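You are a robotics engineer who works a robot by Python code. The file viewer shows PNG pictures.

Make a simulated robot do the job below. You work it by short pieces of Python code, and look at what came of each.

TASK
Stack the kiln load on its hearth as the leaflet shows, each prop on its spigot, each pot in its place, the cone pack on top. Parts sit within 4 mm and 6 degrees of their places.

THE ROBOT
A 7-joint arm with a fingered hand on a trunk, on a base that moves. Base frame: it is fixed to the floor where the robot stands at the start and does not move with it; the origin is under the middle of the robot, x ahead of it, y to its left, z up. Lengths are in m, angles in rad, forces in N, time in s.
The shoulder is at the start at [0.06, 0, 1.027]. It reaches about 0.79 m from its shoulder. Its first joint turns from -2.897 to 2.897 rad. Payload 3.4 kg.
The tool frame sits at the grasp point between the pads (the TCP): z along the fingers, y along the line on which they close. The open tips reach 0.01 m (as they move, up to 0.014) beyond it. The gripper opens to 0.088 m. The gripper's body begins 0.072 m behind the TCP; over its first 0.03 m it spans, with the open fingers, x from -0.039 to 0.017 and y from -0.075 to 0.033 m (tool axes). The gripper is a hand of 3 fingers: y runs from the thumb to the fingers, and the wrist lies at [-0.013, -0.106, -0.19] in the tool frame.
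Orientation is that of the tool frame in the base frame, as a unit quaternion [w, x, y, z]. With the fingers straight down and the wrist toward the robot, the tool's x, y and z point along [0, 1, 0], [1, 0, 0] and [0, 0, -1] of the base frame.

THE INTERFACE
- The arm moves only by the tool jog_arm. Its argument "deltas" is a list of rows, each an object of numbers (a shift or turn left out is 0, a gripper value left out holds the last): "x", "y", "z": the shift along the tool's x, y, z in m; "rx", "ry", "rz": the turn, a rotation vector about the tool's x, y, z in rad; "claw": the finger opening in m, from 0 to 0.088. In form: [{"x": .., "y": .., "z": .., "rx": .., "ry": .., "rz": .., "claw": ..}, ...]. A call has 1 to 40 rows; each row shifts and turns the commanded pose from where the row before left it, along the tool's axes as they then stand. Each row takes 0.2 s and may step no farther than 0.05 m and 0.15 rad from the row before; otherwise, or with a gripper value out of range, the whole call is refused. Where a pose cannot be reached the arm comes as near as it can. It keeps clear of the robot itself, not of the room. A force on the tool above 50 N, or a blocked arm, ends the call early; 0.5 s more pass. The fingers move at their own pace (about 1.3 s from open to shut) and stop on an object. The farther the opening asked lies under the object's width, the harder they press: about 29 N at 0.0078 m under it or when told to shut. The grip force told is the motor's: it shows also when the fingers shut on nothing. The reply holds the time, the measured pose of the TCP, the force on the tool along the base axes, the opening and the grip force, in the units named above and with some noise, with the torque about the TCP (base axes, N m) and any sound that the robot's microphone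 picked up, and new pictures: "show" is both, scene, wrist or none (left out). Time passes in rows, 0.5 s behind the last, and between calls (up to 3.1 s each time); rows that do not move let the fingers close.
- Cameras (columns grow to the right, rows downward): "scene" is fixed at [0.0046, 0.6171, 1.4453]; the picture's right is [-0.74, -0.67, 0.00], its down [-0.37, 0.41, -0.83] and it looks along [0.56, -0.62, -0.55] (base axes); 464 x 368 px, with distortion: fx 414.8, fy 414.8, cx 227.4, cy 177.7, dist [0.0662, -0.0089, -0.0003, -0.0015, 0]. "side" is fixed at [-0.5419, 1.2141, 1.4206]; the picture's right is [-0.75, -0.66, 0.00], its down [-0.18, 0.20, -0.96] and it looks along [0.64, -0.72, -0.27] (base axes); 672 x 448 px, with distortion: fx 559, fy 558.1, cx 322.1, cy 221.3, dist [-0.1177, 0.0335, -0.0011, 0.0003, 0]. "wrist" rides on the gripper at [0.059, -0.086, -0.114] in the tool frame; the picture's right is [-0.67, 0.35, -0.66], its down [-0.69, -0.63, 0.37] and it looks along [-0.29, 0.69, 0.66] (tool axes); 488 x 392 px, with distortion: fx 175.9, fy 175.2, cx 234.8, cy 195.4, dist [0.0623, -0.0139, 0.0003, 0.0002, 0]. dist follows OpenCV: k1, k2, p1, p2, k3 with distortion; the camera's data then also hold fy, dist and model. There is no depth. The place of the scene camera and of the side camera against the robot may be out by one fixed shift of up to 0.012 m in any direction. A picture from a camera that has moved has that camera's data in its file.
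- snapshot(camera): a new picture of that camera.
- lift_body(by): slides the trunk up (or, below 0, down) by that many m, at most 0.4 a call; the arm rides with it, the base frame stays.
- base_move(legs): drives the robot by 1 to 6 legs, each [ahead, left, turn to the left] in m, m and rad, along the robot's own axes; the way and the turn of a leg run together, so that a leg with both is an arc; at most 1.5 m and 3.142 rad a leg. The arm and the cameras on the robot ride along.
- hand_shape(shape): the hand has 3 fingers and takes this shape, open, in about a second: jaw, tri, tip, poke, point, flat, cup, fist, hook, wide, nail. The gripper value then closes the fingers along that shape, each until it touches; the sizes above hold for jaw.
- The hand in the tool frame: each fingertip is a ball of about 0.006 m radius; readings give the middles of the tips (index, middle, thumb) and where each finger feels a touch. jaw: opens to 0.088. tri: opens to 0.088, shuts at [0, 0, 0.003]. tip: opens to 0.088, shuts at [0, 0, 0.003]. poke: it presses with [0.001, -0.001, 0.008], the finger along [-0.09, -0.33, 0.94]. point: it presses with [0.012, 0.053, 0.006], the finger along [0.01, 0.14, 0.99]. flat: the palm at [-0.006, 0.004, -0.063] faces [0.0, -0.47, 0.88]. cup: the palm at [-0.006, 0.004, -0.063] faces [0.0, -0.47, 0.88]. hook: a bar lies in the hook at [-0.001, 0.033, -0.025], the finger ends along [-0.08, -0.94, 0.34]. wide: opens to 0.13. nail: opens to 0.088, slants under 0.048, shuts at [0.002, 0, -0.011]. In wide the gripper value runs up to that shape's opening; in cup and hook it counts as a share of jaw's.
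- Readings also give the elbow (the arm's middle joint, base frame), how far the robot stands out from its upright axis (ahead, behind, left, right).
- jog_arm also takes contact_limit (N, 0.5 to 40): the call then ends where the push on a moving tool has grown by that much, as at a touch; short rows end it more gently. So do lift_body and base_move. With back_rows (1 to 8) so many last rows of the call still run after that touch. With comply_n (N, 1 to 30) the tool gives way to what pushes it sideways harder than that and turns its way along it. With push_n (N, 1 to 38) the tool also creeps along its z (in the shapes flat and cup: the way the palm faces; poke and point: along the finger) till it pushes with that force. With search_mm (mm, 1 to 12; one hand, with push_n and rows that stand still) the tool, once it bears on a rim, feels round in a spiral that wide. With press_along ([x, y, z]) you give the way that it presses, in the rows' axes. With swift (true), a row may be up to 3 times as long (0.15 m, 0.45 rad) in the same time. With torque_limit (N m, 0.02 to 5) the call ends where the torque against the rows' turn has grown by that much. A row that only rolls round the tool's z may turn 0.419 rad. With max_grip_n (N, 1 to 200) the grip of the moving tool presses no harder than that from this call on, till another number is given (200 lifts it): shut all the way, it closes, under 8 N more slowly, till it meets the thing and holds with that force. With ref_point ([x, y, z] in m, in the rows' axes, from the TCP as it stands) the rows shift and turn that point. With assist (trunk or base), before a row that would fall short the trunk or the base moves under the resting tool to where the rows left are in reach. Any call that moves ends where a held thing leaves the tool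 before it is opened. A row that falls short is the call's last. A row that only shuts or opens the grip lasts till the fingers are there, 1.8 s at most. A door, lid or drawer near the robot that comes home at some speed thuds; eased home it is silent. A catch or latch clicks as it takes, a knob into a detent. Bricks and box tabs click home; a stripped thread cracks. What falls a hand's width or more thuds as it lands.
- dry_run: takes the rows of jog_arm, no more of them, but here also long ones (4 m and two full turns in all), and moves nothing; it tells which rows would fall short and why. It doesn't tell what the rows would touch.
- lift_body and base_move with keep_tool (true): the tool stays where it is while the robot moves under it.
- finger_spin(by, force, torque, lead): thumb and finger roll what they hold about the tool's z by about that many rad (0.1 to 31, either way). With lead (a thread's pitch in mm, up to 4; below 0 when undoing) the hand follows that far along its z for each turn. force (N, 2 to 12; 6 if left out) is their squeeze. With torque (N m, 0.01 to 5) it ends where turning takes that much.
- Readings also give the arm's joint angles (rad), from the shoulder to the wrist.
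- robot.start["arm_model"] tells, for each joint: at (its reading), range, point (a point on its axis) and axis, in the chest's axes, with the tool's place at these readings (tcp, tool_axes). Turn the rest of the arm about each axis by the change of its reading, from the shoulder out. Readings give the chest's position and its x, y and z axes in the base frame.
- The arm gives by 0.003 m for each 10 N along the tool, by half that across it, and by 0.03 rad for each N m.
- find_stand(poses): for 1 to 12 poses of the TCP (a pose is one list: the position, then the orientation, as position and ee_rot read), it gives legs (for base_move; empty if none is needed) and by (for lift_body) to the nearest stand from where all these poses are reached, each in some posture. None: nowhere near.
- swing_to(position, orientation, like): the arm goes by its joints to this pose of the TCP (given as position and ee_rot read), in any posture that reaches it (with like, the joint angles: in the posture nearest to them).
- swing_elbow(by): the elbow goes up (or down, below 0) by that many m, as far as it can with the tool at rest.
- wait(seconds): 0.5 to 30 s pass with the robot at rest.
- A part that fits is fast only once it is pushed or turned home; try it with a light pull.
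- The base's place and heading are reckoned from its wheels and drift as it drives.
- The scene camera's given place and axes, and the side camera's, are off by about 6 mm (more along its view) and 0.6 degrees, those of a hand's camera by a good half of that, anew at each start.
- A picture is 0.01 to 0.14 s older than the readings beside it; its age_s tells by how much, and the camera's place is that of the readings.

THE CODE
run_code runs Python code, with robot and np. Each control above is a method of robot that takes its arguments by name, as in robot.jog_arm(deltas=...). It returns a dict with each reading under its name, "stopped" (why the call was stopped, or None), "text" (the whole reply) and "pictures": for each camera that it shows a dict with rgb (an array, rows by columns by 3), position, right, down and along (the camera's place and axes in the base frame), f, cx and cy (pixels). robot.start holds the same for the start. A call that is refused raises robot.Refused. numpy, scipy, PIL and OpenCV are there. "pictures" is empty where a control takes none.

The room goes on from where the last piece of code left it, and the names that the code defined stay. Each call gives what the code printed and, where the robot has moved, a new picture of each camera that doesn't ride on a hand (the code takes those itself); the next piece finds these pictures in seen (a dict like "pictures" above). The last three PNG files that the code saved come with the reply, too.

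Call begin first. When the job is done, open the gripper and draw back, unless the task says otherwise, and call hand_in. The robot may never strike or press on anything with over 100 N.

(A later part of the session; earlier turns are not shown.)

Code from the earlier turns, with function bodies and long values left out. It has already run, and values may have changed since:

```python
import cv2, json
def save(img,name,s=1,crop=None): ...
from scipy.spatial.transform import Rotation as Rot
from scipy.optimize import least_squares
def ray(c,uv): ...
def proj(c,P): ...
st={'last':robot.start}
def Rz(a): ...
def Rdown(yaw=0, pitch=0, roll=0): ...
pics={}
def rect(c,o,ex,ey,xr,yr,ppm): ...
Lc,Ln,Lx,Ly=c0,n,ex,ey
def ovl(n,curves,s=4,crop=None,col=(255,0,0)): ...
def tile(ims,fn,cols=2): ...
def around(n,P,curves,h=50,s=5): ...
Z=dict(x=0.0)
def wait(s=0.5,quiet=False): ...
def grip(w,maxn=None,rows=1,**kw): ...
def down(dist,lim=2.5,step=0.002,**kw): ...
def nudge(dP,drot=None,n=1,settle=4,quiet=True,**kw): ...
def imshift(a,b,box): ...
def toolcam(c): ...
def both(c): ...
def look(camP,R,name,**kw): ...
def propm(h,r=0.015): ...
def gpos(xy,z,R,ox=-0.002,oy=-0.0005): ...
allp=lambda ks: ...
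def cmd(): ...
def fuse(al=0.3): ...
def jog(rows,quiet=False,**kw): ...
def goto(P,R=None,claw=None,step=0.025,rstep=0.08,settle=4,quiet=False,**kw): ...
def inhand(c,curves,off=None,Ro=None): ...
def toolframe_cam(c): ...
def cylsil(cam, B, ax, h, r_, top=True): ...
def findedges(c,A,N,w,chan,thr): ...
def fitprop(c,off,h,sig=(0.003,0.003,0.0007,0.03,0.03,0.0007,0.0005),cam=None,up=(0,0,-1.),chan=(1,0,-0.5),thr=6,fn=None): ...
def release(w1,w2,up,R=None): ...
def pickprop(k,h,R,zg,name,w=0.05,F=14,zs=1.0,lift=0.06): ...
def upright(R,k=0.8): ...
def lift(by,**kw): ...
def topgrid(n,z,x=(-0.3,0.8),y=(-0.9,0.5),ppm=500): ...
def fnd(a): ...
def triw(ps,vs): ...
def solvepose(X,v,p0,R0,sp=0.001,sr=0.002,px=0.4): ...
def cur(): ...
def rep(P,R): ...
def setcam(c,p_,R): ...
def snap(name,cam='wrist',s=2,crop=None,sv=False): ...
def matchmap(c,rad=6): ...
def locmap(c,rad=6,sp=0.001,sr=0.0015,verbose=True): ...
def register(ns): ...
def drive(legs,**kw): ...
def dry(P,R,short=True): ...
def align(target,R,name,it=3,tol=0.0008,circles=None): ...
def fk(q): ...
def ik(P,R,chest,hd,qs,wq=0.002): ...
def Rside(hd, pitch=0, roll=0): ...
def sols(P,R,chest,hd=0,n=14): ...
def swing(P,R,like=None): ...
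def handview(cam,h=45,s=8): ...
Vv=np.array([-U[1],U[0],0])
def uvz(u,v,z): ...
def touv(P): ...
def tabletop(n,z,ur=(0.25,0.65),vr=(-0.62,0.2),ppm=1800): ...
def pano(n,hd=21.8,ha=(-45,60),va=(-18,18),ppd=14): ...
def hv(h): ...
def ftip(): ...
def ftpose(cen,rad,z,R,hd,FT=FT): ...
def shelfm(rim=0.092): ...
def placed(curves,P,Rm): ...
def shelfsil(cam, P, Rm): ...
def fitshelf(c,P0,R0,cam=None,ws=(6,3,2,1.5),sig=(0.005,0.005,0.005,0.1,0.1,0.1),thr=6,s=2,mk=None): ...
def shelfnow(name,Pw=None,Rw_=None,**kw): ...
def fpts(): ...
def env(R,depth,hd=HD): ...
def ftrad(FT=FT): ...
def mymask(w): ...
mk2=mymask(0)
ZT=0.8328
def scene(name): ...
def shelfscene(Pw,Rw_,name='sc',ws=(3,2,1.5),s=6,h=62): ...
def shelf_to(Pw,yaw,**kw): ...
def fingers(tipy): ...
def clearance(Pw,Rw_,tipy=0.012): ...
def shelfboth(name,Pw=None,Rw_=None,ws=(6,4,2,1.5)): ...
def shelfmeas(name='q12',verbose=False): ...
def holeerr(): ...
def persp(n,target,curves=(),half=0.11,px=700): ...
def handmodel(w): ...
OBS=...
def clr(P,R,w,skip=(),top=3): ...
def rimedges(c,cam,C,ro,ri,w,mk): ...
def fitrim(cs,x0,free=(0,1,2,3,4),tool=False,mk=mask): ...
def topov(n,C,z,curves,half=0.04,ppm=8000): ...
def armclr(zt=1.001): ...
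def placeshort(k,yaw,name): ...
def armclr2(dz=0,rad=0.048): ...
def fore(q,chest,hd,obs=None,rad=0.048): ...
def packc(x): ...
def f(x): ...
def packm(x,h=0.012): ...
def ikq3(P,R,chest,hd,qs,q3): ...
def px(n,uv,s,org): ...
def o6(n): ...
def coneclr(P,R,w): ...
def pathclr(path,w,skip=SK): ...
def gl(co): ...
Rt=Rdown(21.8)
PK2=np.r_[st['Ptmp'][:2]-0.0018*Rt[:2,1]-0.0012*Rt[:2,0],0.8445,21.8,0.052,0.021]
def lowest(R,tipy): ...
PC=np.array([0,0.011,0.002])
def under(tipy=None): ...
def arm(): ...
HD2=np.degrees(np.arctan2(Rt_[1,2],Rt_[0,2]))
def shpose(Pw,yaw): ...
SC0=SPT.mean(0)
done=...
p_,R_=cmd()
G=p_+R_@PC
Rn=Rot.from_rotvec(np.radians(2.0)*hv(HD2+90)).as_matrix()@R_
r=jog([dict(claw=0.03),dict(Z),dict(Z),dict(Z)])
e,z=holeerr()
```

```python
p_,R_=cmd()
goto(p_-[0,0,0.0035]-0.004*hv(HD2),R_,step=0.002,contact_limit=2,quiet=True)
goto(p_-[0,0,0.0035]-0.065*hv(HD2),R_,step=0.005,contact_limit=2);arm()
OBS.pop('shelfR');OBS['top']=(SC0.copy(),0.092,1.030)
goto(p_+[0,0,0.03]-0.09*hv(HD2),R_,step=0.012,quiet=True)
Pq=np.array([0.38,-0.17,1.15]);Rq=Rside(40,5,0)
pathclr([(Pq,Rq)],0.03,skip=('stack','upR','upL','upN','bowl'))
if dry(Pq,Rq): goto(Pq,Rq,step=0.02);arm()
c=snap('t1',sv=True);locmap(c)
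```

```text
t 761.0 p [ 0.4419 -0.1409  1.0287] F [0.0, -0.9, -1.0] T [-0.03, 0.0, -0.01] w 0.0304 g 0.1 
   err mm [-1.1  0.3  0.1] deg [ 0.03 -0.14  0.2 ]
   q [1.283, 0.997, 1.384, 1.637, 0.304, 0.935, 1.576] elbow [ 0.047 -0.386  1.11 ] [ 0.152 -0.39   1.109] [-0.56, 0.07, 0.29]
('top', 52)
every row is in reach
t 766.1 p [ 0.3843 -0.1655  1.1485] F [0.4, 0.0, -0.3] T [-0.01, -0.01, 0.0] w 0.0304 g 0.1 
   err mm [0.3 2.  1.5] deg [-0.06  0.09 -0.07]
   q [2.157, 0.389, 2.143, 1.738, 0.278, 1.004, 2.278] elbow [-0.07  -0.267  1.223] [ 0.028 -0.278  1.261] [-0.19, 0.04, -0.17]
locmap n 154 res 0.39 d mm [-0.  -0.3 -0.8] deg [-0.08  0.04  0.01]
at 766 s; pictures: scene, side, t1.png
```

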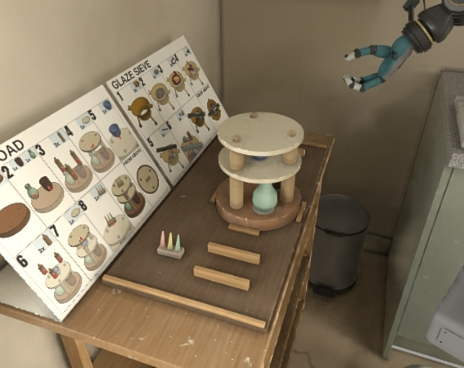

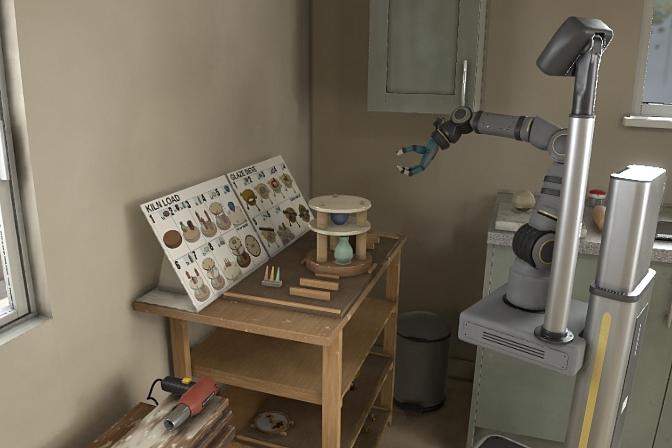

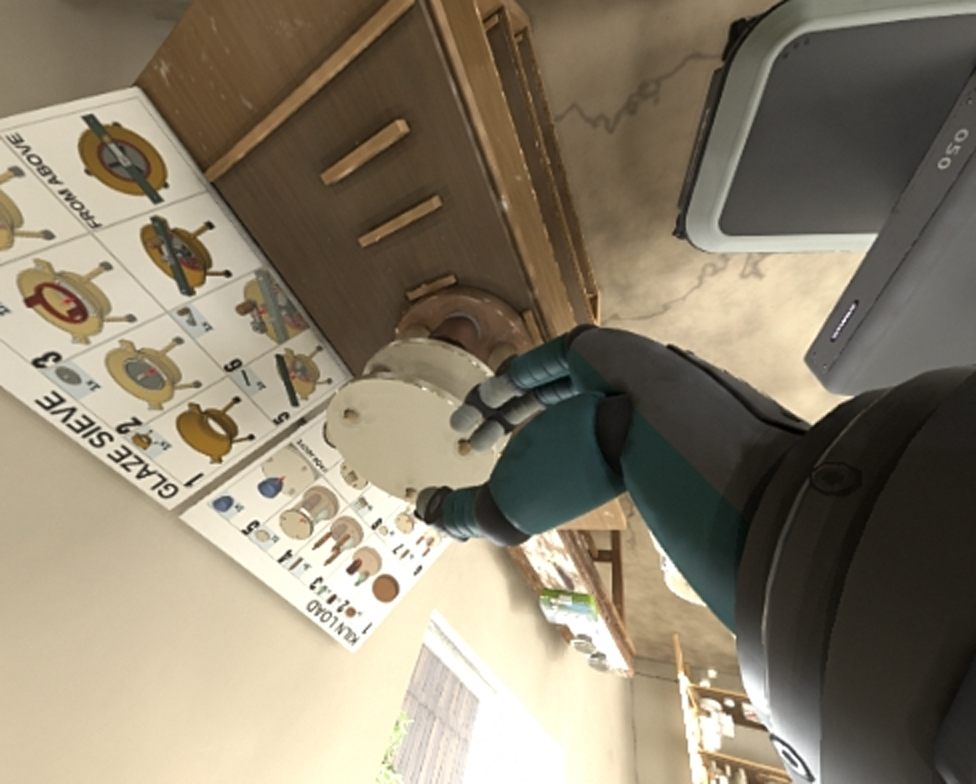

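```python
goto([0.34,-0.17,1.17],Rq,step=0.02,quiet=True)
swing(np.array([0.29,-0.17,1.16]),Rdown(0),like=[-0.05,-0.3,0,1.7,0,1.1,0])
drive([[0.11,0.16,0]],contact_limit=10);wait();st['C']=cur()
lift(0.07,keep_tool=True)
snap('r1')
goto([0.47,0.06,1.14],Rdown(-15),step=0.03);snap('r2')
goto([0.50,0.16,1.08],Rdown(0),claw=0.069,step=0.03);snap('r3')
register(['r1','r2','r3']);arm()
print(Lc,Ln)
ims=[]
for n in('uN1','r1','r2'):
    c=pics[n];e1=-Vv if len(Vv)==3 else np.r_[-Vv,0];e2=np.cross(e1,Ln);e2*=-np.sign(e2[2])
    c0=pics['uN1'];v=ray(c0,[88,79]);X0=c0['position']+v*((Lc-c0['position'])@Ln)/(v@Ln)
    ims.append(rect(c,X0,e1,e2,(-0.06,0.06),(-0.06,0.06),4500)[:540,:540])
save(np.hstack(ims),'a.png',1)
```

```text
t 771.6 p [ 0.295  -0.165   1.1615] F [-0.5, -0.3, -0.7] T [-0.02, 0.04, 0.0] w 0.0304 g 0.1 
[0.03, -0.326, 0.026, 1.62, 0.01, 1.204, -0.002] [-0.0997, -0.178, 1.2326]
t 776.6 p [ 0.4023 -0.0092  1.1598] F [0.9, -0.3, 0.2] T [-0.04, 0.04, -0.01] w 0.0304 g 0.1 
[-0.0005, -0.0259, 0.007]
t 777.1 p [ 0.4024 -0.0092  1.1598] F [-0.2, 0.7, 0.1] T [0.04, 0.01, -0.01] w 0.0304 g 0.0 
t 778.7 p [ 0.4015 -0.01    1.1591] F [-0.2, -0.3, 0.0] T [0.03, 0.02, 0.01] w 0.0304 g 0.0 
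t 780.3 p [0.4718 0.0681 1.1412] F [0.3, 0.2, -0.1] T [0.02, -0.02, -0.02] w 0.0304 g 0.1 
   err mm [ 0.  -0.5 -1.2] deg [-0.02 -0.16 -0.1 ]
t 782.2 p [0.502  0.1691 1.0819] F [-0.4, 0.3, -0.6] T [-0.01, 0.0, -0.02] w 0.0699 g 0.0 
   err mm [-1.4 -1.1 -1.9] deg [ 0.24 -0.08  0.03]
register: shift mm [1.9 1. ] deg -0.08 [376, 413, 348] per-picture mm [[-0.0, -0.2, 0.5], [0.0, -0.1, 0.3], [-0.0, 0.2, 0.1]]
   q [-0.051, 0.162, 0.487, 1.611, -0.501, 0.864, 0.733] elbow [ 0.131 -0.006  1.295] [0.221 0.045 1.31 ] [0.26, 0.29, -0.09]
[0.6835 0.3049 0.9577] [-0.7914 -0.3217  0.5198]
at 782 s; pictures: scene, side, a.png
```

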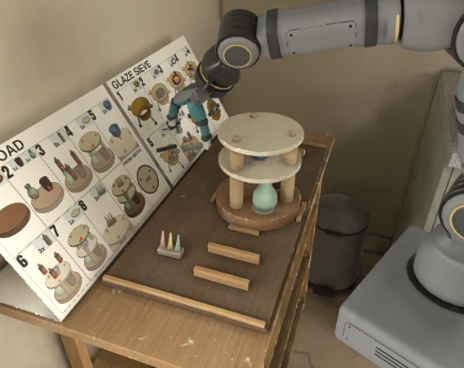

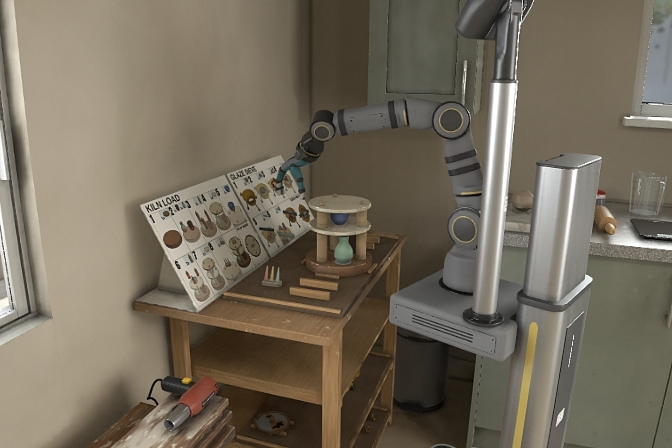

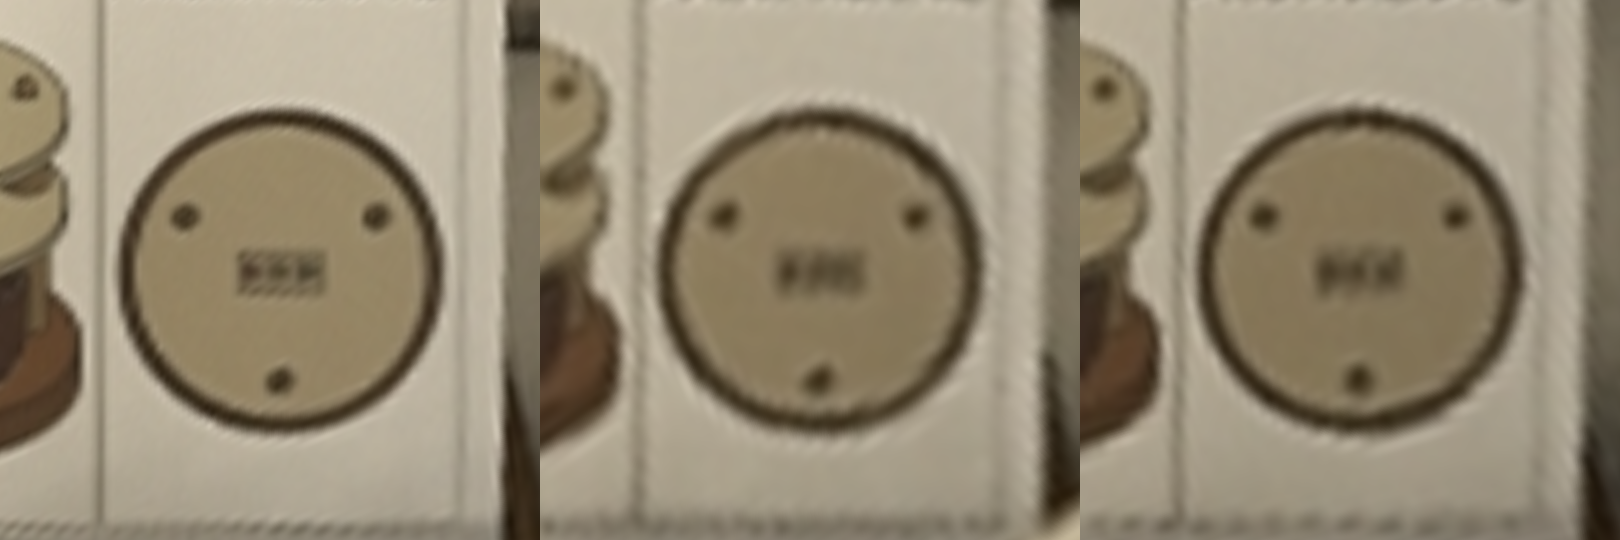

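```python
for n in('r1','r2','r3'):
    c=pics[n];Ps_,Rs_,im,txt=fitshelf(c,np.r_[SC0,1.0192],Rz(82),cam=c,ws=(3,2,1.5),s=2,sig=(0.003,0.003,0.001,0.01,0.01,0.02));print(n,Ps_,np.degrees(np.arctan2(Rs_[1,0],Rs_[0,0])).round(1),np.degrees(Rs_[:2,2]).round(2),txt)
goto(np.r_[PK2[:2],0.98],Rt,step=0.02,quiet=True);c=snap('k10');locmap(c);armclr2()
goto(np.r_[PK2[:2],0.915],Rt,step=0.015,quiet=True);c=snap('k11');locmap(c);armclr2();armclr2(-0.072)
def boxsil(cam,C,Rm,dims,n=90,rr=0.0015):
    # rounded box, C = centre of its underside
    h=np.array(dims)/2-rr;K=np.array([[i,j,k] for i in(-1,1) for j in(-1,1) for k in(-1,1)])*h+[0,0,dims[2]/2];W=C+K@Rm.T
    uv=proj(cam,W);rp=rr*176/((W-cam['position'])@cam['along']);hull=cv2.convexHull(uv.astype(np.float32),returnPoints=False).ravel();return uv,rp,hull
def fitbox(ns,C,Rm,dims=(0.052,0.022,0.012),sig=(0.003,0.003,0.0005,0.003,0.003,0.06,0.001,0.001,0.0005),tool=False,chan=(1,1,1),thr=6,ws=(3,2,1.5),mk=None,sgn=1):
    x=np.zeros(9);cams=[toolframe_cam(pics[n]) if tool else pics[n] for n in ns]
    mdl=lambda y:(C+y[:3],Rot.from_rotvec(y[3:6]).as_matrix()@Rm,np.array(dims)+y[6:])
    def pts(cam,y,E):
        uv,rp,_=boxsil(cam,*mdl(y));A=[];N=[]
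        for i,j,t in E:
            d_=uv[j]-uv[i];nn=np.array([d_[1],-d_[0]])/np.linalg.norm(d_);p=uv[i]+t*d_
            if nn@(p-uv.mean(0))<0: nn=-nn
            A.append(p+nn*(rp[i]*(1-t)+rp[j]*t));N.append(nn)
        return np.array(A),np.array(N)
    for w in ws:
        ob=[]
        for n,cam in zip(ns,cams):
            uv,rp,hull=boxsil(cam,*mdl(x));E=[]
            for i,j in zip(hull,np.roll(hull,-1)):
                m=max(1,int(np.linalg.norm(uv[j]-uv[i])/1.5));E+=[(i,j,(k+.5)/m) for k in range(m)]
            A,N=pts(cam,x,E);e=findedges(pics[n],A,N,w,tuple(sgn*np.array(chan)/3.),thr);ok=~np.isnan(e)
            if mk is not None: ok&=mk[A[:,1].astype(int),A[:,0].astype(int)]>0
            ob.append((cam,E,A+N*np.nan_to_num(e)[:,None],ok))
        def f(y):
            o_=[]
            for cam,E,Q,ok in ob:
                A,N=pts(cam,y,E);r_=((Q-A)*N).sum(1)[ok]/0.3;o_.append(np.sign(r_)*np.sqrt(np.log1p(r_**2))*0.7)
            return np.r_[np.concatenate(o_),y/np.array(sig)]
        o=least_squares(f,x,x_scale=np.array(sig));x=o.x
    ims=[]
    for n,(cam,E,Q,ok) in zip(ns,ob):
        A,N=pts(cam,x,E);u=A.mean(0).round().astype(int);im=ovl(pics[n],[],6,(u[0]-40,u[1]-40,u[0]+40,u[1]+40))
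        for a in A: cv2.circle(im,tuple(int(v) for v in (a-u+40.5)*6),1,(255,0,0),-1)
        for a in Q[ok]: cv2.circle(im,tuple(int(v) for v in (a-u+40.5)*6),1,(0,255,0),-1)
        ims.append(im)
    C_,R_,D_=mdl(x);print('box',C_,'yaw %.2f'%np.degrees(np.arctan2(R_[1,0],R_[0,0])),'dims',D_,'n',[int(o_[3].sum()) for o_ in ob],'res',np.median(np.abs(o.fun)).round(2))
    return C_,R_,D_,np.hstack(ims)
Cb,Rb_,Db,im=fitbox(['k9','r3','k10','k11'],np.r_[PK2[:2],ZT],Rz(21.8));save(im,'a.png',1)
```

```text
r1 [ 0.4853 -0.0243  1.0201] 83.3 [ 0.18 -0.25] n [29, 35, 19, 17, 0] res 0.15
r2 [ 0.4853 -0.0239  1.0199] 81.0 [ 0.15 -0.13] n [42, 37, 13, 17, 0] res 0.13
r3 [ 0.486  -0.0251  1.0192] 82.1 [0.09 0.21] n [37, 17, 13, 0, 17] res 0.09
locmap n 232 res 0.22 d mm [-0.5  0.6  0.1] deg [-0.05  0.01  0.03]
forearm [('top', 134), ('upLt', 146), ('upL', 154)] elbow [0.185 0.001 1.271]
locmap n 234 res 0.28 d mm [-0.3  0.6  0.2] deg [ 0.05  0.03 -0.  ]
forearm [('top', 89), ('upLt', 109), ('upL', 110)] elbow [0.205 0.015 1.257]
forearm [('top', 65), ('stack', 85), ('upL', 87)] elbow [0.205 0.015 1.257]
box [0.5145 0.2271 0.8334] yaw 23.00 dims [0.0521 0.0239 0.012 ] n [81, 60, 68, 73] res 0.33
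at 786 s; pictures: scene, side, a.png
```

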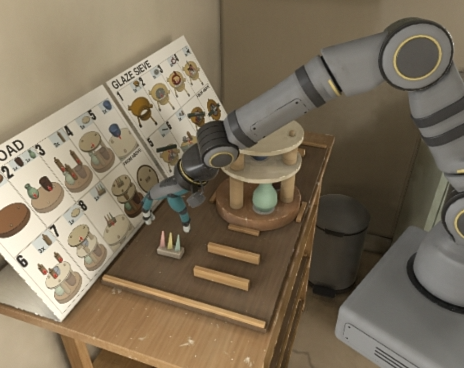

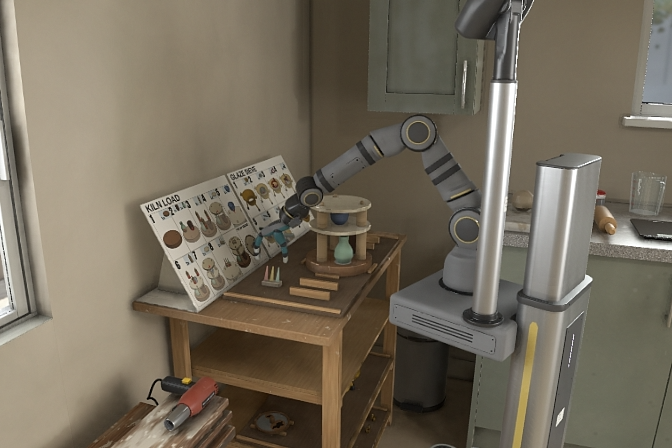

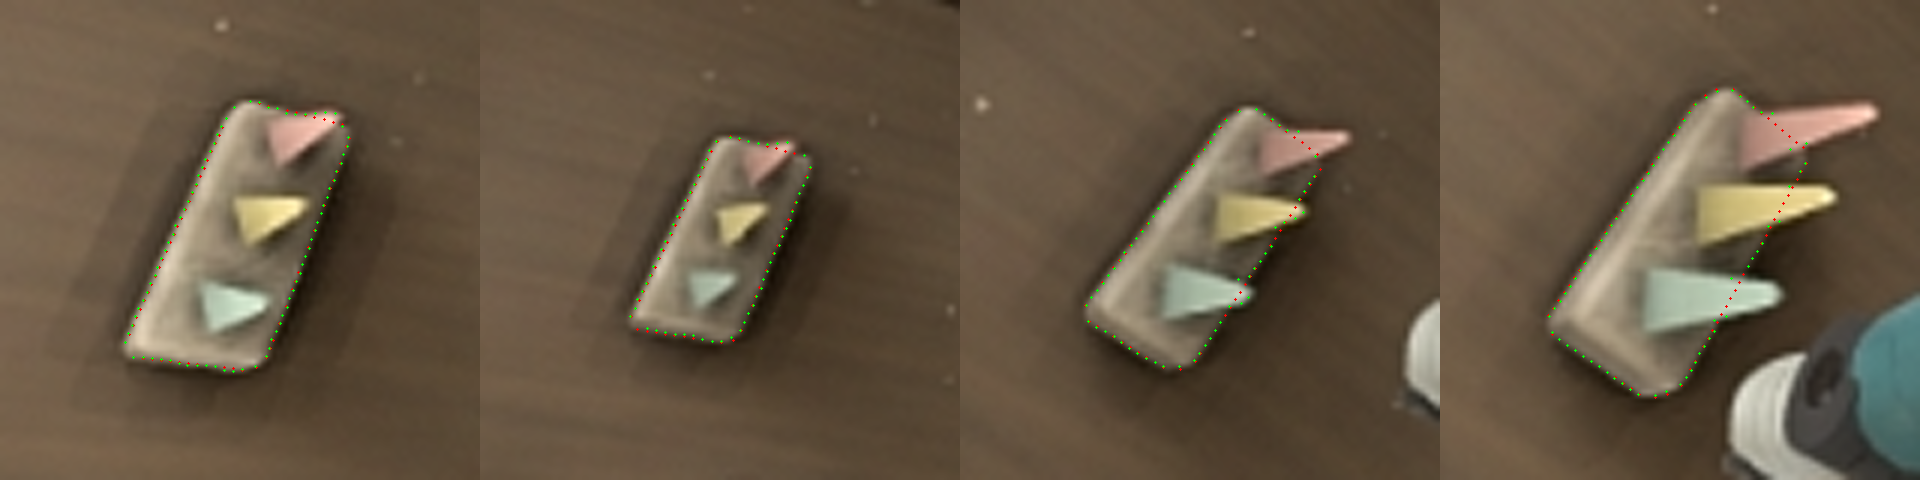

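```python
DIM=(0.052,0.024,0.012);Rt=Rdown(23.0);Pk=np.r_[Cb[:2],0.8438]+0.001*Rt[:,0]+0.0005*Rt[:,1]
goto(Pk+[0,0,0.04],Rt,step=0.01,quiet=True)
goto(Pk+[0,0,0.008],Rt,step=0.005,contact_limit=2.5,quiet=True)
r=goto(Pk,Rt,step=0.002,contact_limit=2);armclr2()
grip(0.058,rows=1);r=grip(0.0,maxn=7,rows=2);print(r['fingertips'],r.get('touch'))
st['zgrip']=cur()[0][2]
goto(Pk+[0,0,0.012],Rt,step=0.004,quiet=True)
r=goto(Pk+[0,0,0.06],Rt,step=0.01);print(r['fingertips'],r.get('touch'))
c=snap('k12')
mk3=np.full((392,488),255,np.uint8);cv2.fillPoly(mk3,[np.array([(197,258),(210,254),(228,248),(232,240),(232,203),(236,198),(240,180),(488,150),(488,392),(197,300)])],0)
Rin=Rt.T@Rz(23.0);Cin=np.array([-0.001,-0.002,0.0105])
Cin,Rin,_,im=fitbox(['k12'],Cin,Rin,dims=DIM,sig=(0.002,0.002,0.001,0.02,0.02,0.04,0.0001,0.0001,0.0001),tool=True,mk=mk3);print(np.degrees(Rot.from_matrix(Rin@(Rt.T@Rz(23.0)).T).as_rotvec()));save(im,'a.png',2)
```

```text
t 792.3 p [0.5134 0.2357 0.8443] F [0.2, 1.1, 0.4] T [0.0, -0.02, 0.0] w 0.0699 g 0.2 
   err mm [-1.2 -0.4 -0.5] deg [-0.19  0.13  0.09]
forearm [('top', 67), ('stack', 86), ('upL', 87)] elbow [0.222 0.048 1.235]
t 793.4 p [0.5134 0.2357 0.8444] F [-1.1, -0.1, -0.3] T [0.03, 0.0, -0.02] w 0.0589 g 0.1 
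t 794.7 p [0.5134 0.2358 0.8442] F [-0.9, 0.7, 0.9] T [0.0, 0.01, 0.01] w 0.0478 g 6.7 
[[0.0048, 0.0275, 0.003], [-0.0093, 0.0291, 0.0029], [-0.0003, -0.0323, 0.0035]] [[0.005, 0.0241, 0.0029], [-0.0088, 0.0243, 0.0031], [-0.0006, -0.0281, 0.003]]
t 798.2 p [0.5115 0.2352 0.9033] F [0.2, 0.3, 0.5] T [-0.01, 0.0, -0.01] w 0.0474 g 6.6 
   err mm [0.7 0.1 0.5] deg [-0.19  0.13  0.09]
[[0.0048, 0.0275, 0.003], [-0.0093, 0.0291, 0.0029], [-0.0003, -0.0323, 0.0035]] [[0.0048, 0.0245, 0.0031], [-0.0093, 0.0241, 0.0031], [-0.0003, -0.0276, 0.0034]]
box [-0.0018 -0.002   0.0107] yaw 90.56 dims [0.052 0.024 0.012] n [38] res 0.15
[0.386  0.1388 0.5624]
at 798 s; pictures: scene, side, a.png
```

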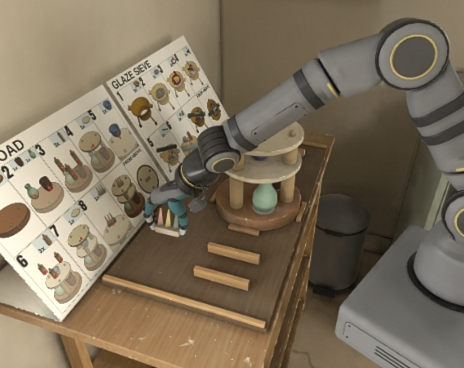

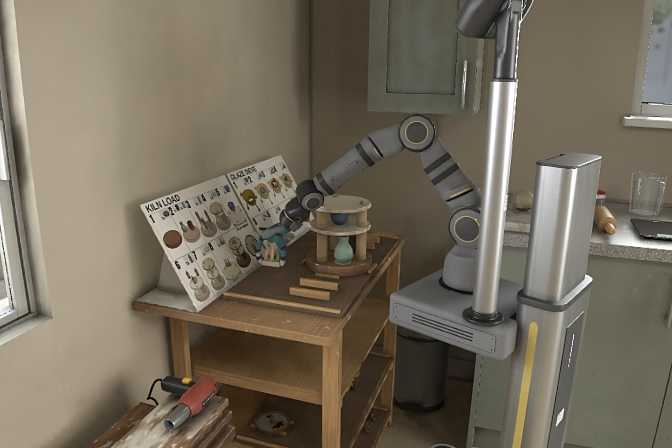

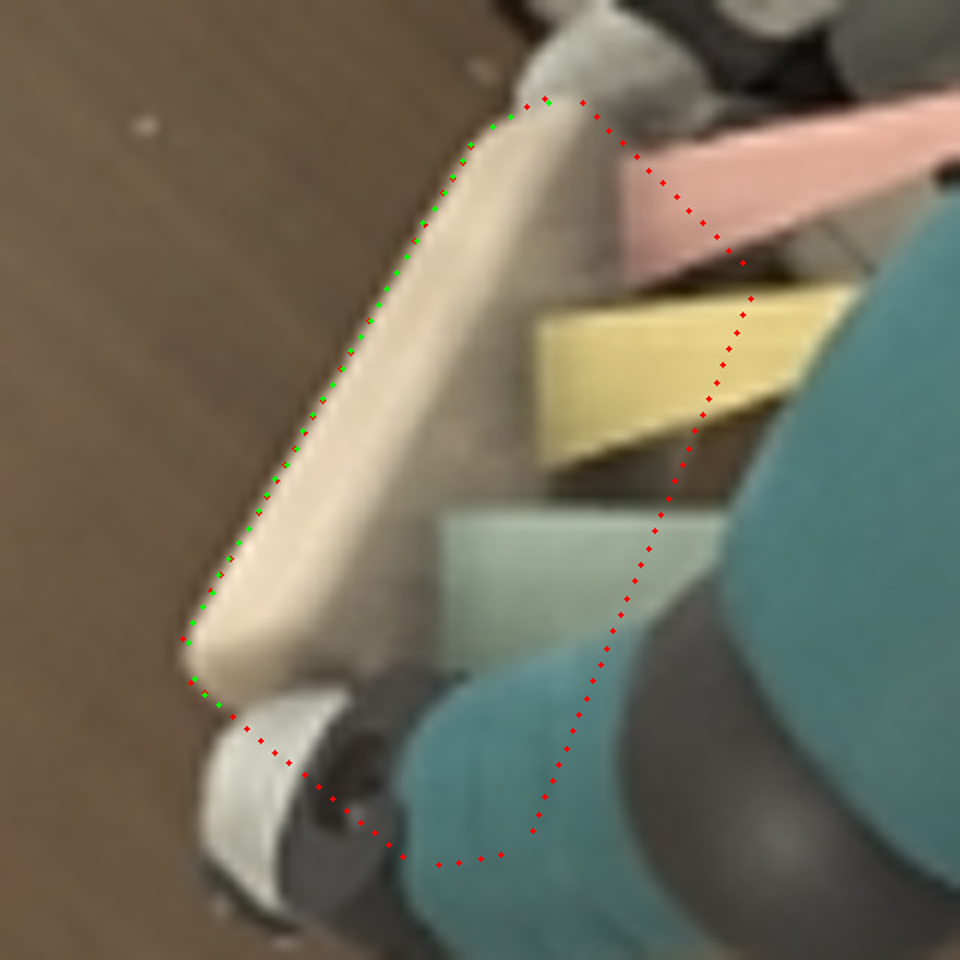

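```python
Rf=Rdown(112.3);st['off']=Cin.copy();TG=np.array([0.4850,-0.0232,1.0295])
Pf=TG-Rf@Cin;print(Pf,clr(Pf,Rf,0.069,skip=('top','pack','stack')))
path=[(np.r_[Pk[:2],1.0],Rt),(np.array([0.49,0.19,1.10]),Rdown(40)),(np.r_[Pf[:2],1.095],Rf),(Pf+[0,0,0.02],Rf)]
pathclr(path,0.05,skip=('pack',))
for P,R in path:
    assert dry(P,R)
    goto(P,R,step=0.014,rstep=0.06);armclr2()
r=st['last'];print(r['gripper_width'],r.get('touch'),r['joint angles'])
c=snap('k13',sv=True);locmap(c);p_,R_=toolcam(c);print('pack by picture',p_+R_@Cin,'by readings',cur()[0]+cur()[1]@Cin)
Ps_,Rs_,im,txt=fitshelf(c,np.r_[SC0,1.0195],Rz(82),cam=c,ws=(3,2,1.5),s=2,sig=(0.003,0.003,0.0005,0.005,0.005,0.005),mk=mk3&mk2);print(Ps_,txt);save(im,'k13.png',1)
```

```text
[ 0.4826 -0.022   1.0402] [('upLt', 17), ('upL', 18), ('upR', 26)]
('top', 75)
('top', 115)
('upLt', 47)
('top', 21)
every row is in reach
t 800.4 p [0.5121 0.2361 0.9998] F [0.7, 0.3, -0.1] T [0.03, 0.01, -0.05] w 0.0473 g 6.4 
   err mm [ 0.1 -0.8  0.2] deg [ 0.25 -0.03 -0.07]
forearm [('top', 152), ('upLt', 163), ('upL', 172)] elbow [ 0.183 -0.005  1.276]
every row is in reach
t 802.9 p [0.4883 0.1983 1.1015] F [0.2, -0.9, -1.4] T [0.0, 0.01, 0.02] w 0.0473 g 6.7 
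   err mm [-0.2 -1.5 -1.5] deg [ 0.15  0.05 -0.06]
forearm [('top', 221), ('upLt', 223), ('upL', 238)] elbow [ 0.142 -0.033  1.294]
every row is in reach
t 808.2 p [ 0.485  -0.019   1.0943] F [-0.3, 0.0, -1.3] T [0.01, -0.02, 0.01] w 0.0459 g 7.1 
   err mm [-1.4  3.7  0.7] deg [0.   0.   0.21]
forearm [('top', 193), ('upNt', 193), ('upRt', 201)] elbow [ 0.232 -0.127  1.216]
every row is in reach
t 809.7 p [ 0.4822 -0.015   1.0596] F [0.8, 0.0, -1.0] T [0.01, 0.01, 0.02] w 0.0469 g 6.6 
   err mm [ 1.3 -0.3  0.6] deg [-0.11 -0.02 -0.48]
forearm [('upRt', 168), ('top', 171), ('upNt', 174)] elbow [ 0.225 -0.136  1.217]
0.0469 [[0.0042, 0.0245, 0.0035], [-0.009, 0.0235, 0.0024], [-0.0002, -0.0277, 0.0031]] [0.726, 0.785, 1.044, 1.08, -0.024, 1.742, -1.768]
locmap n 46 res 0.46 d mm [ 0.2 -0.3 -0.1] deg [-0.    0.   -0.02]
pack by picture [ 0.4832 -0.023   1.0488] by readings [ 0.4837 -0.0228  1.0489]
[ 0.4861 -0.0241  1.0188] n [40, 7, 0, 18, 11] res 0.17
at 810 s; pictures: scene, side, k13.png
```

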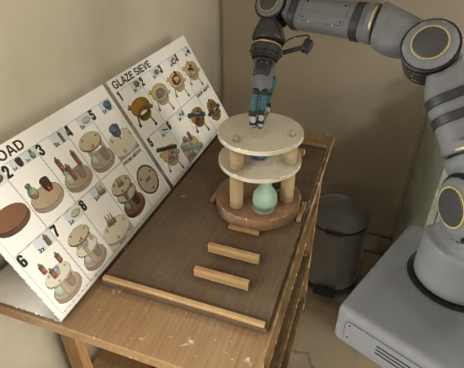

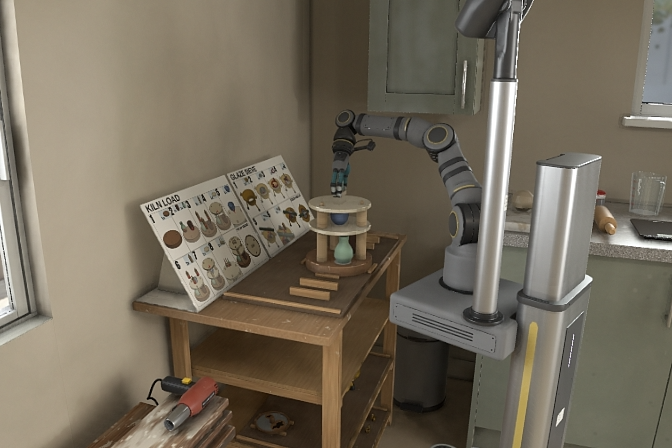

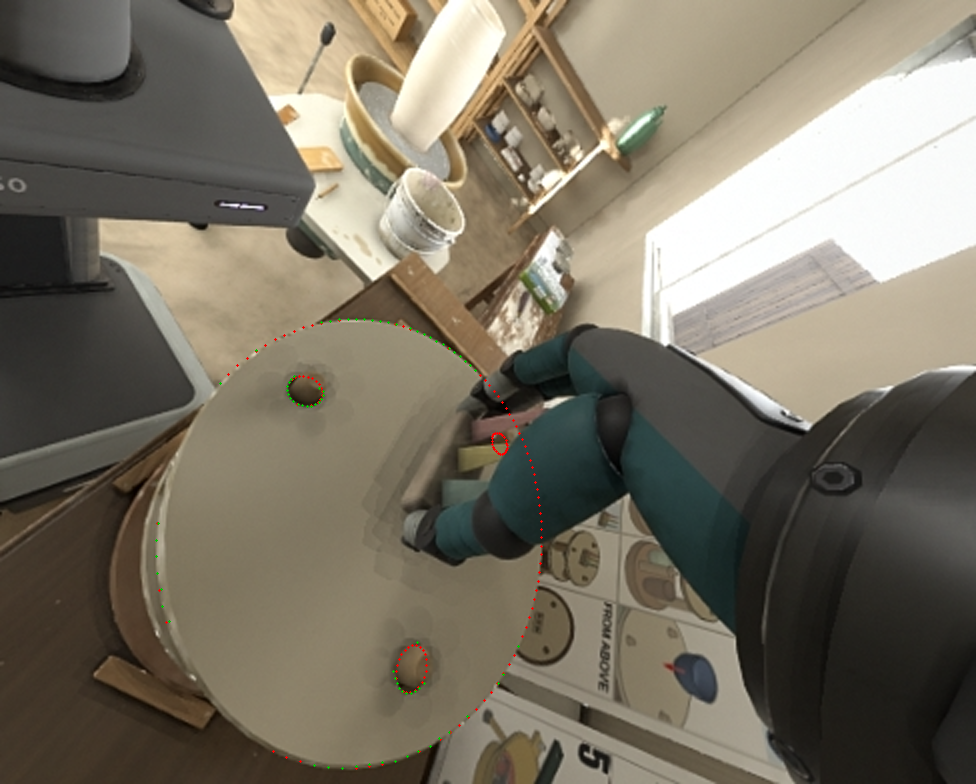

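```python
def packerr(name='k14'):
    c=snap(name);locmap(c,verbose=False);p_,R_=toolcam(c);pk=p_+R_@Cin
    Ps_,Rs_,im,txt=fitshelf(c,np.r_[SC0,1.0192],Rz(82),cam=c,ws=(3,2,1.5),s=2,sig=(0.003,0.003,0.0005,0.005,0.005,0.005),mk=mk3&mk2)
    tg=Ps_[:2]+[-0.0006,0.0006];yw=np.degrees(np.arctan2(*(R_@Rin)[1::-1,0]));print('pack',pk,'yaw %.2f'%yw,'shelf',Ps_,'err',np.round((tg-pk[:2])*1000,1),txt);return tg-pk[:2]
goto(Pf+[0.0006,-0.0002,0.005],Rf,step=0.004,contact_limit=3,quiet=True)
for i in range(4):
    e=packerr()
    if np.abs(e).max()<0.0008: break
    nudge([e[0]*.8,e[1]*.8,0])
r=down(0.009,lim=1.5,step=0.001);r=wait();print(r['mean force'],cur()[0],r.get('touch'));e=packerr()
```

```text
pack [ 0.4862 -0.0231  1.0344] yaw 112.13 shelf [ 0.4872 -0.0237  1.0184] err [ 0.4 -0. ] n [41, 6, 0, 19, 11] res 0.20
t 813.6 p [ 0.4846 -0.016   1.0393] F [1.4, 0.0, 2.6] T [-0.01, -0.03, -0.01] w 0.0476 g 6.7 STOP:stopped in row 8: the force on the tool changed by as much as was asked; the commanded pose now lies on the row's line, as far along as the tool got
t 814.1 p [ 0.4844 -0.0158  1.0394] F [0.1, 0.0, 1.4] T [-0.06, 0.0, 0.03] w 0.0476 g 6.7 
[0.22, -0.67, 1.79] [ 0.4834 -0.0225  1.0394] [[0.005, 0.0243, 0.0027], [-0.0102, 0.0237, 0.003], [0.0001, -0.0282, 0.0026]]
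pack [ 0.487  -0.0226  1.0285] yaw 112.10 shelf [ 0.487  -0.0237  1.0183] err [-0.6 -0.5] n [38, 5, 0, 21, 11] res 0.23
at 814 s; pictures: scene, side
```

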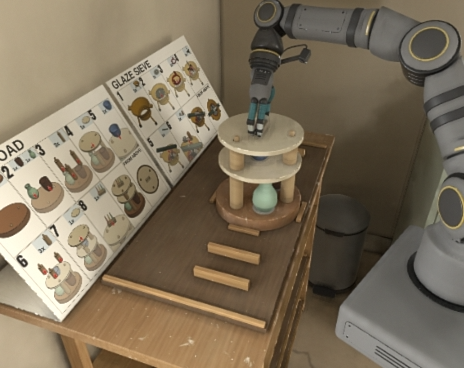

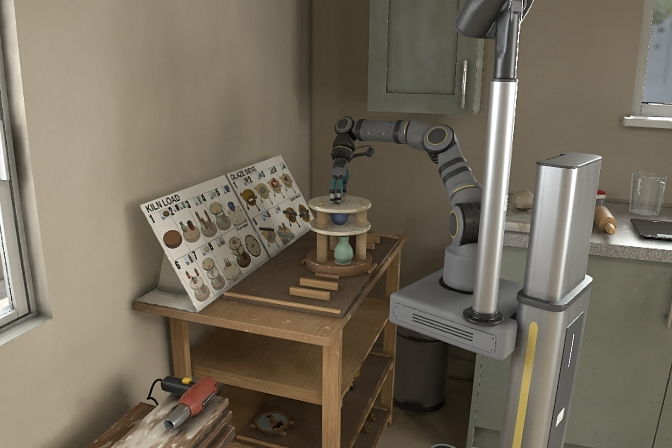

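```python
release(0.058,0.069,0.078,Rf)
c=snap('f1');locmap(c)
OBS['pack']=(np.array(TG[:2]),0.03,1.088)
views=[(np.array([0.50,-0.04,1.14]),Rdown(70)),(np.array([0.50,-0.08,1.15]),Rdown(21.8)),(np.array([0.44,-0.10,1.14]),Rdown(-20))]
pathclr(views,0.069,skip=())
for i,(P,R) in enumerate(views):
    if dry(P,R):
        goto(P,R,step=0.02,quiet=True);c=snap('f%d'%(i+2));locmap(c)
Cf,Rfb,Df,im=fitbox(['f1','f2','f3','f4'],np.r_[TG[:2],1.0292],Rz(112),dims=DIM,sig=(0.003,0.003,0.0007,0.003,0.003,0.06,0.0002,0.0002,0.0002),thr=3);save(im,'a.png',1)
for n in('f1','f2','f3','f4'):
    c=pics[n];Ps_,Rs_,im,txt=fitshelf(c,np.r_[SC0,1.0192],Rz(82),cam=c,ws=(3,2,1.5),s=2,sig=(0.003,0.003,0.0007,0.005,0.005,0.005));print(n,Ps_,txt)
save(pics['f3']['rgb'],'b.png',2)
```

```text
locmap n 69 res 0.36 d mm [-0.1  0.4  0.3] deg [ 0.05  0.01 -0.01]
('pack', 22)
('pack', 43)
('pack', 58)
every row is in reach
locmap n 98 res 0.33 d mm [ 0.3  1.  -0.5] deg [0.04 0.01 0.02]
every row is in reach
locmap n 346 res 0.24 d mm [ 0.3 -0.3 -0.2] deg [ 0.03  0.02 -0.02]
every row is in reach
locmap n 312 res 0.3 d mm [-0.1 -0.5  0.3] deg [-0.05 -0.02 -0.04]
box [ 0.4872 -0.0231  1.0276] yaw 111.93 dims [0.0519 0.0236 0.0118] n [62, 64, 66, 80] res 0.79
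f1 [ 0.487  -0.0238  1.0186] n [63, 0, 23, 22, 14] res 0.17
f2 [ 0.4864 -0.0237  1.0187] n [65, 6, 22, 22, 0] res 0.17
f3 [ 0.4857 -0.0244  1.0194] n [90, 0, 15, 20, 13] res 0.16
f4 [ 0.4853 -0.0239  1.0198] n [66, 10, 17, 19, 14] res 0.19
at 827 s; pictures: scene, side, a.png, b.png
```

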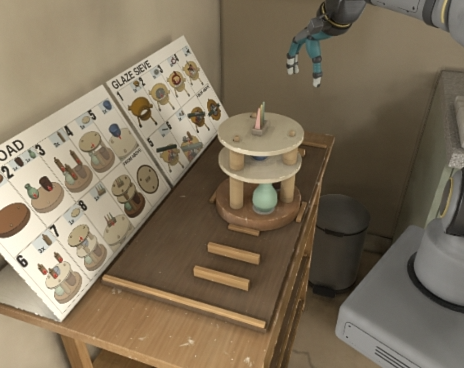

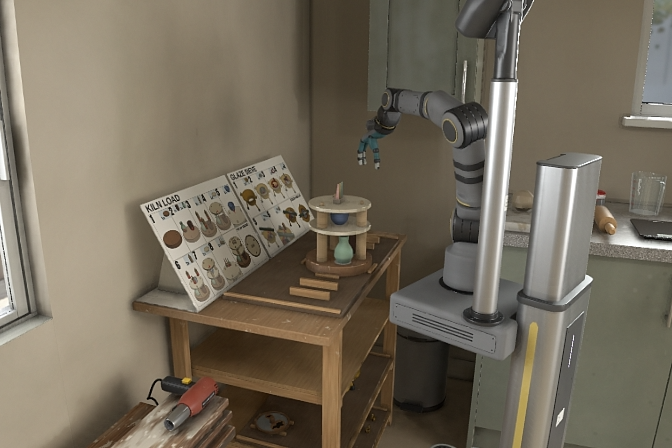

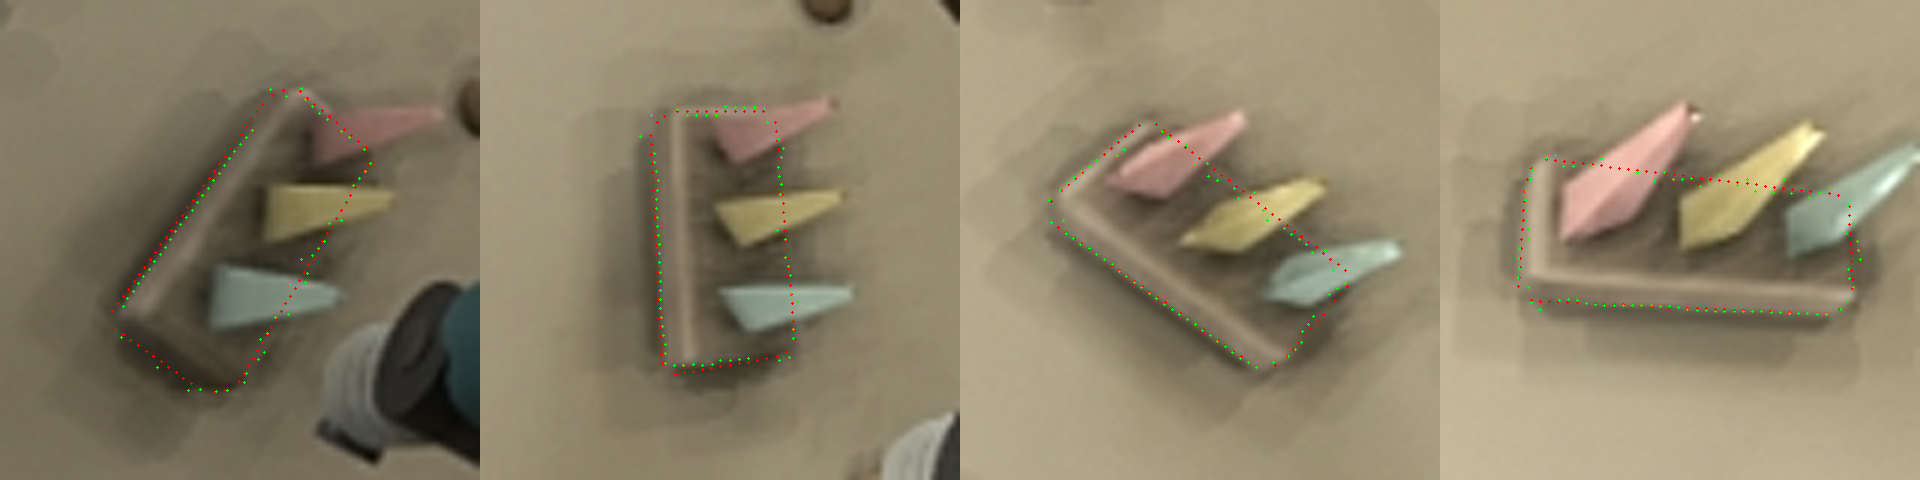

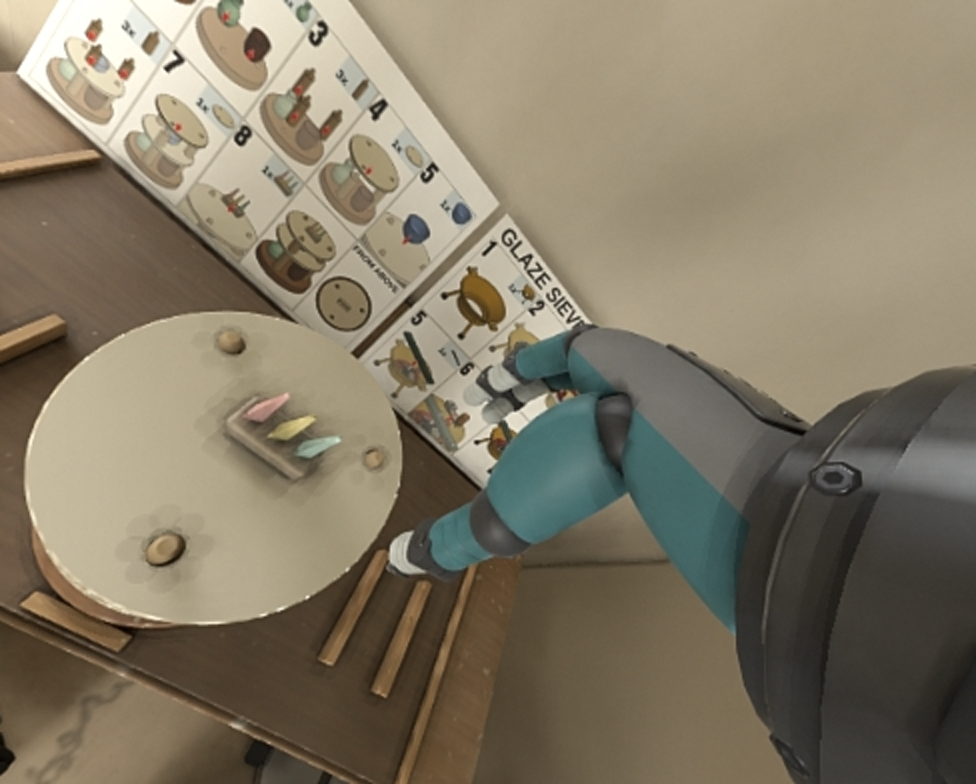

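```python
ORG={};rows_=[]
for ns,Cc in((['k9','r3','k10','k11'],np.r_[Cb[:2],ZT+0.04]),(['f1','f2','f3','f4'],np.r_[TG[:2],1.029+0.04])):
    ims=[]
    for n in ns:
        ORG[n]=np.round(proj(pics[n],Cc)[0])-30;ims.append(around(n,Cc,[],h=30,s=8))
    rows_.append(np.hstack(ims))
save(np.vstack(rows_),'a.png',1)
```

```text
at 827 s; pictures: a.png
```

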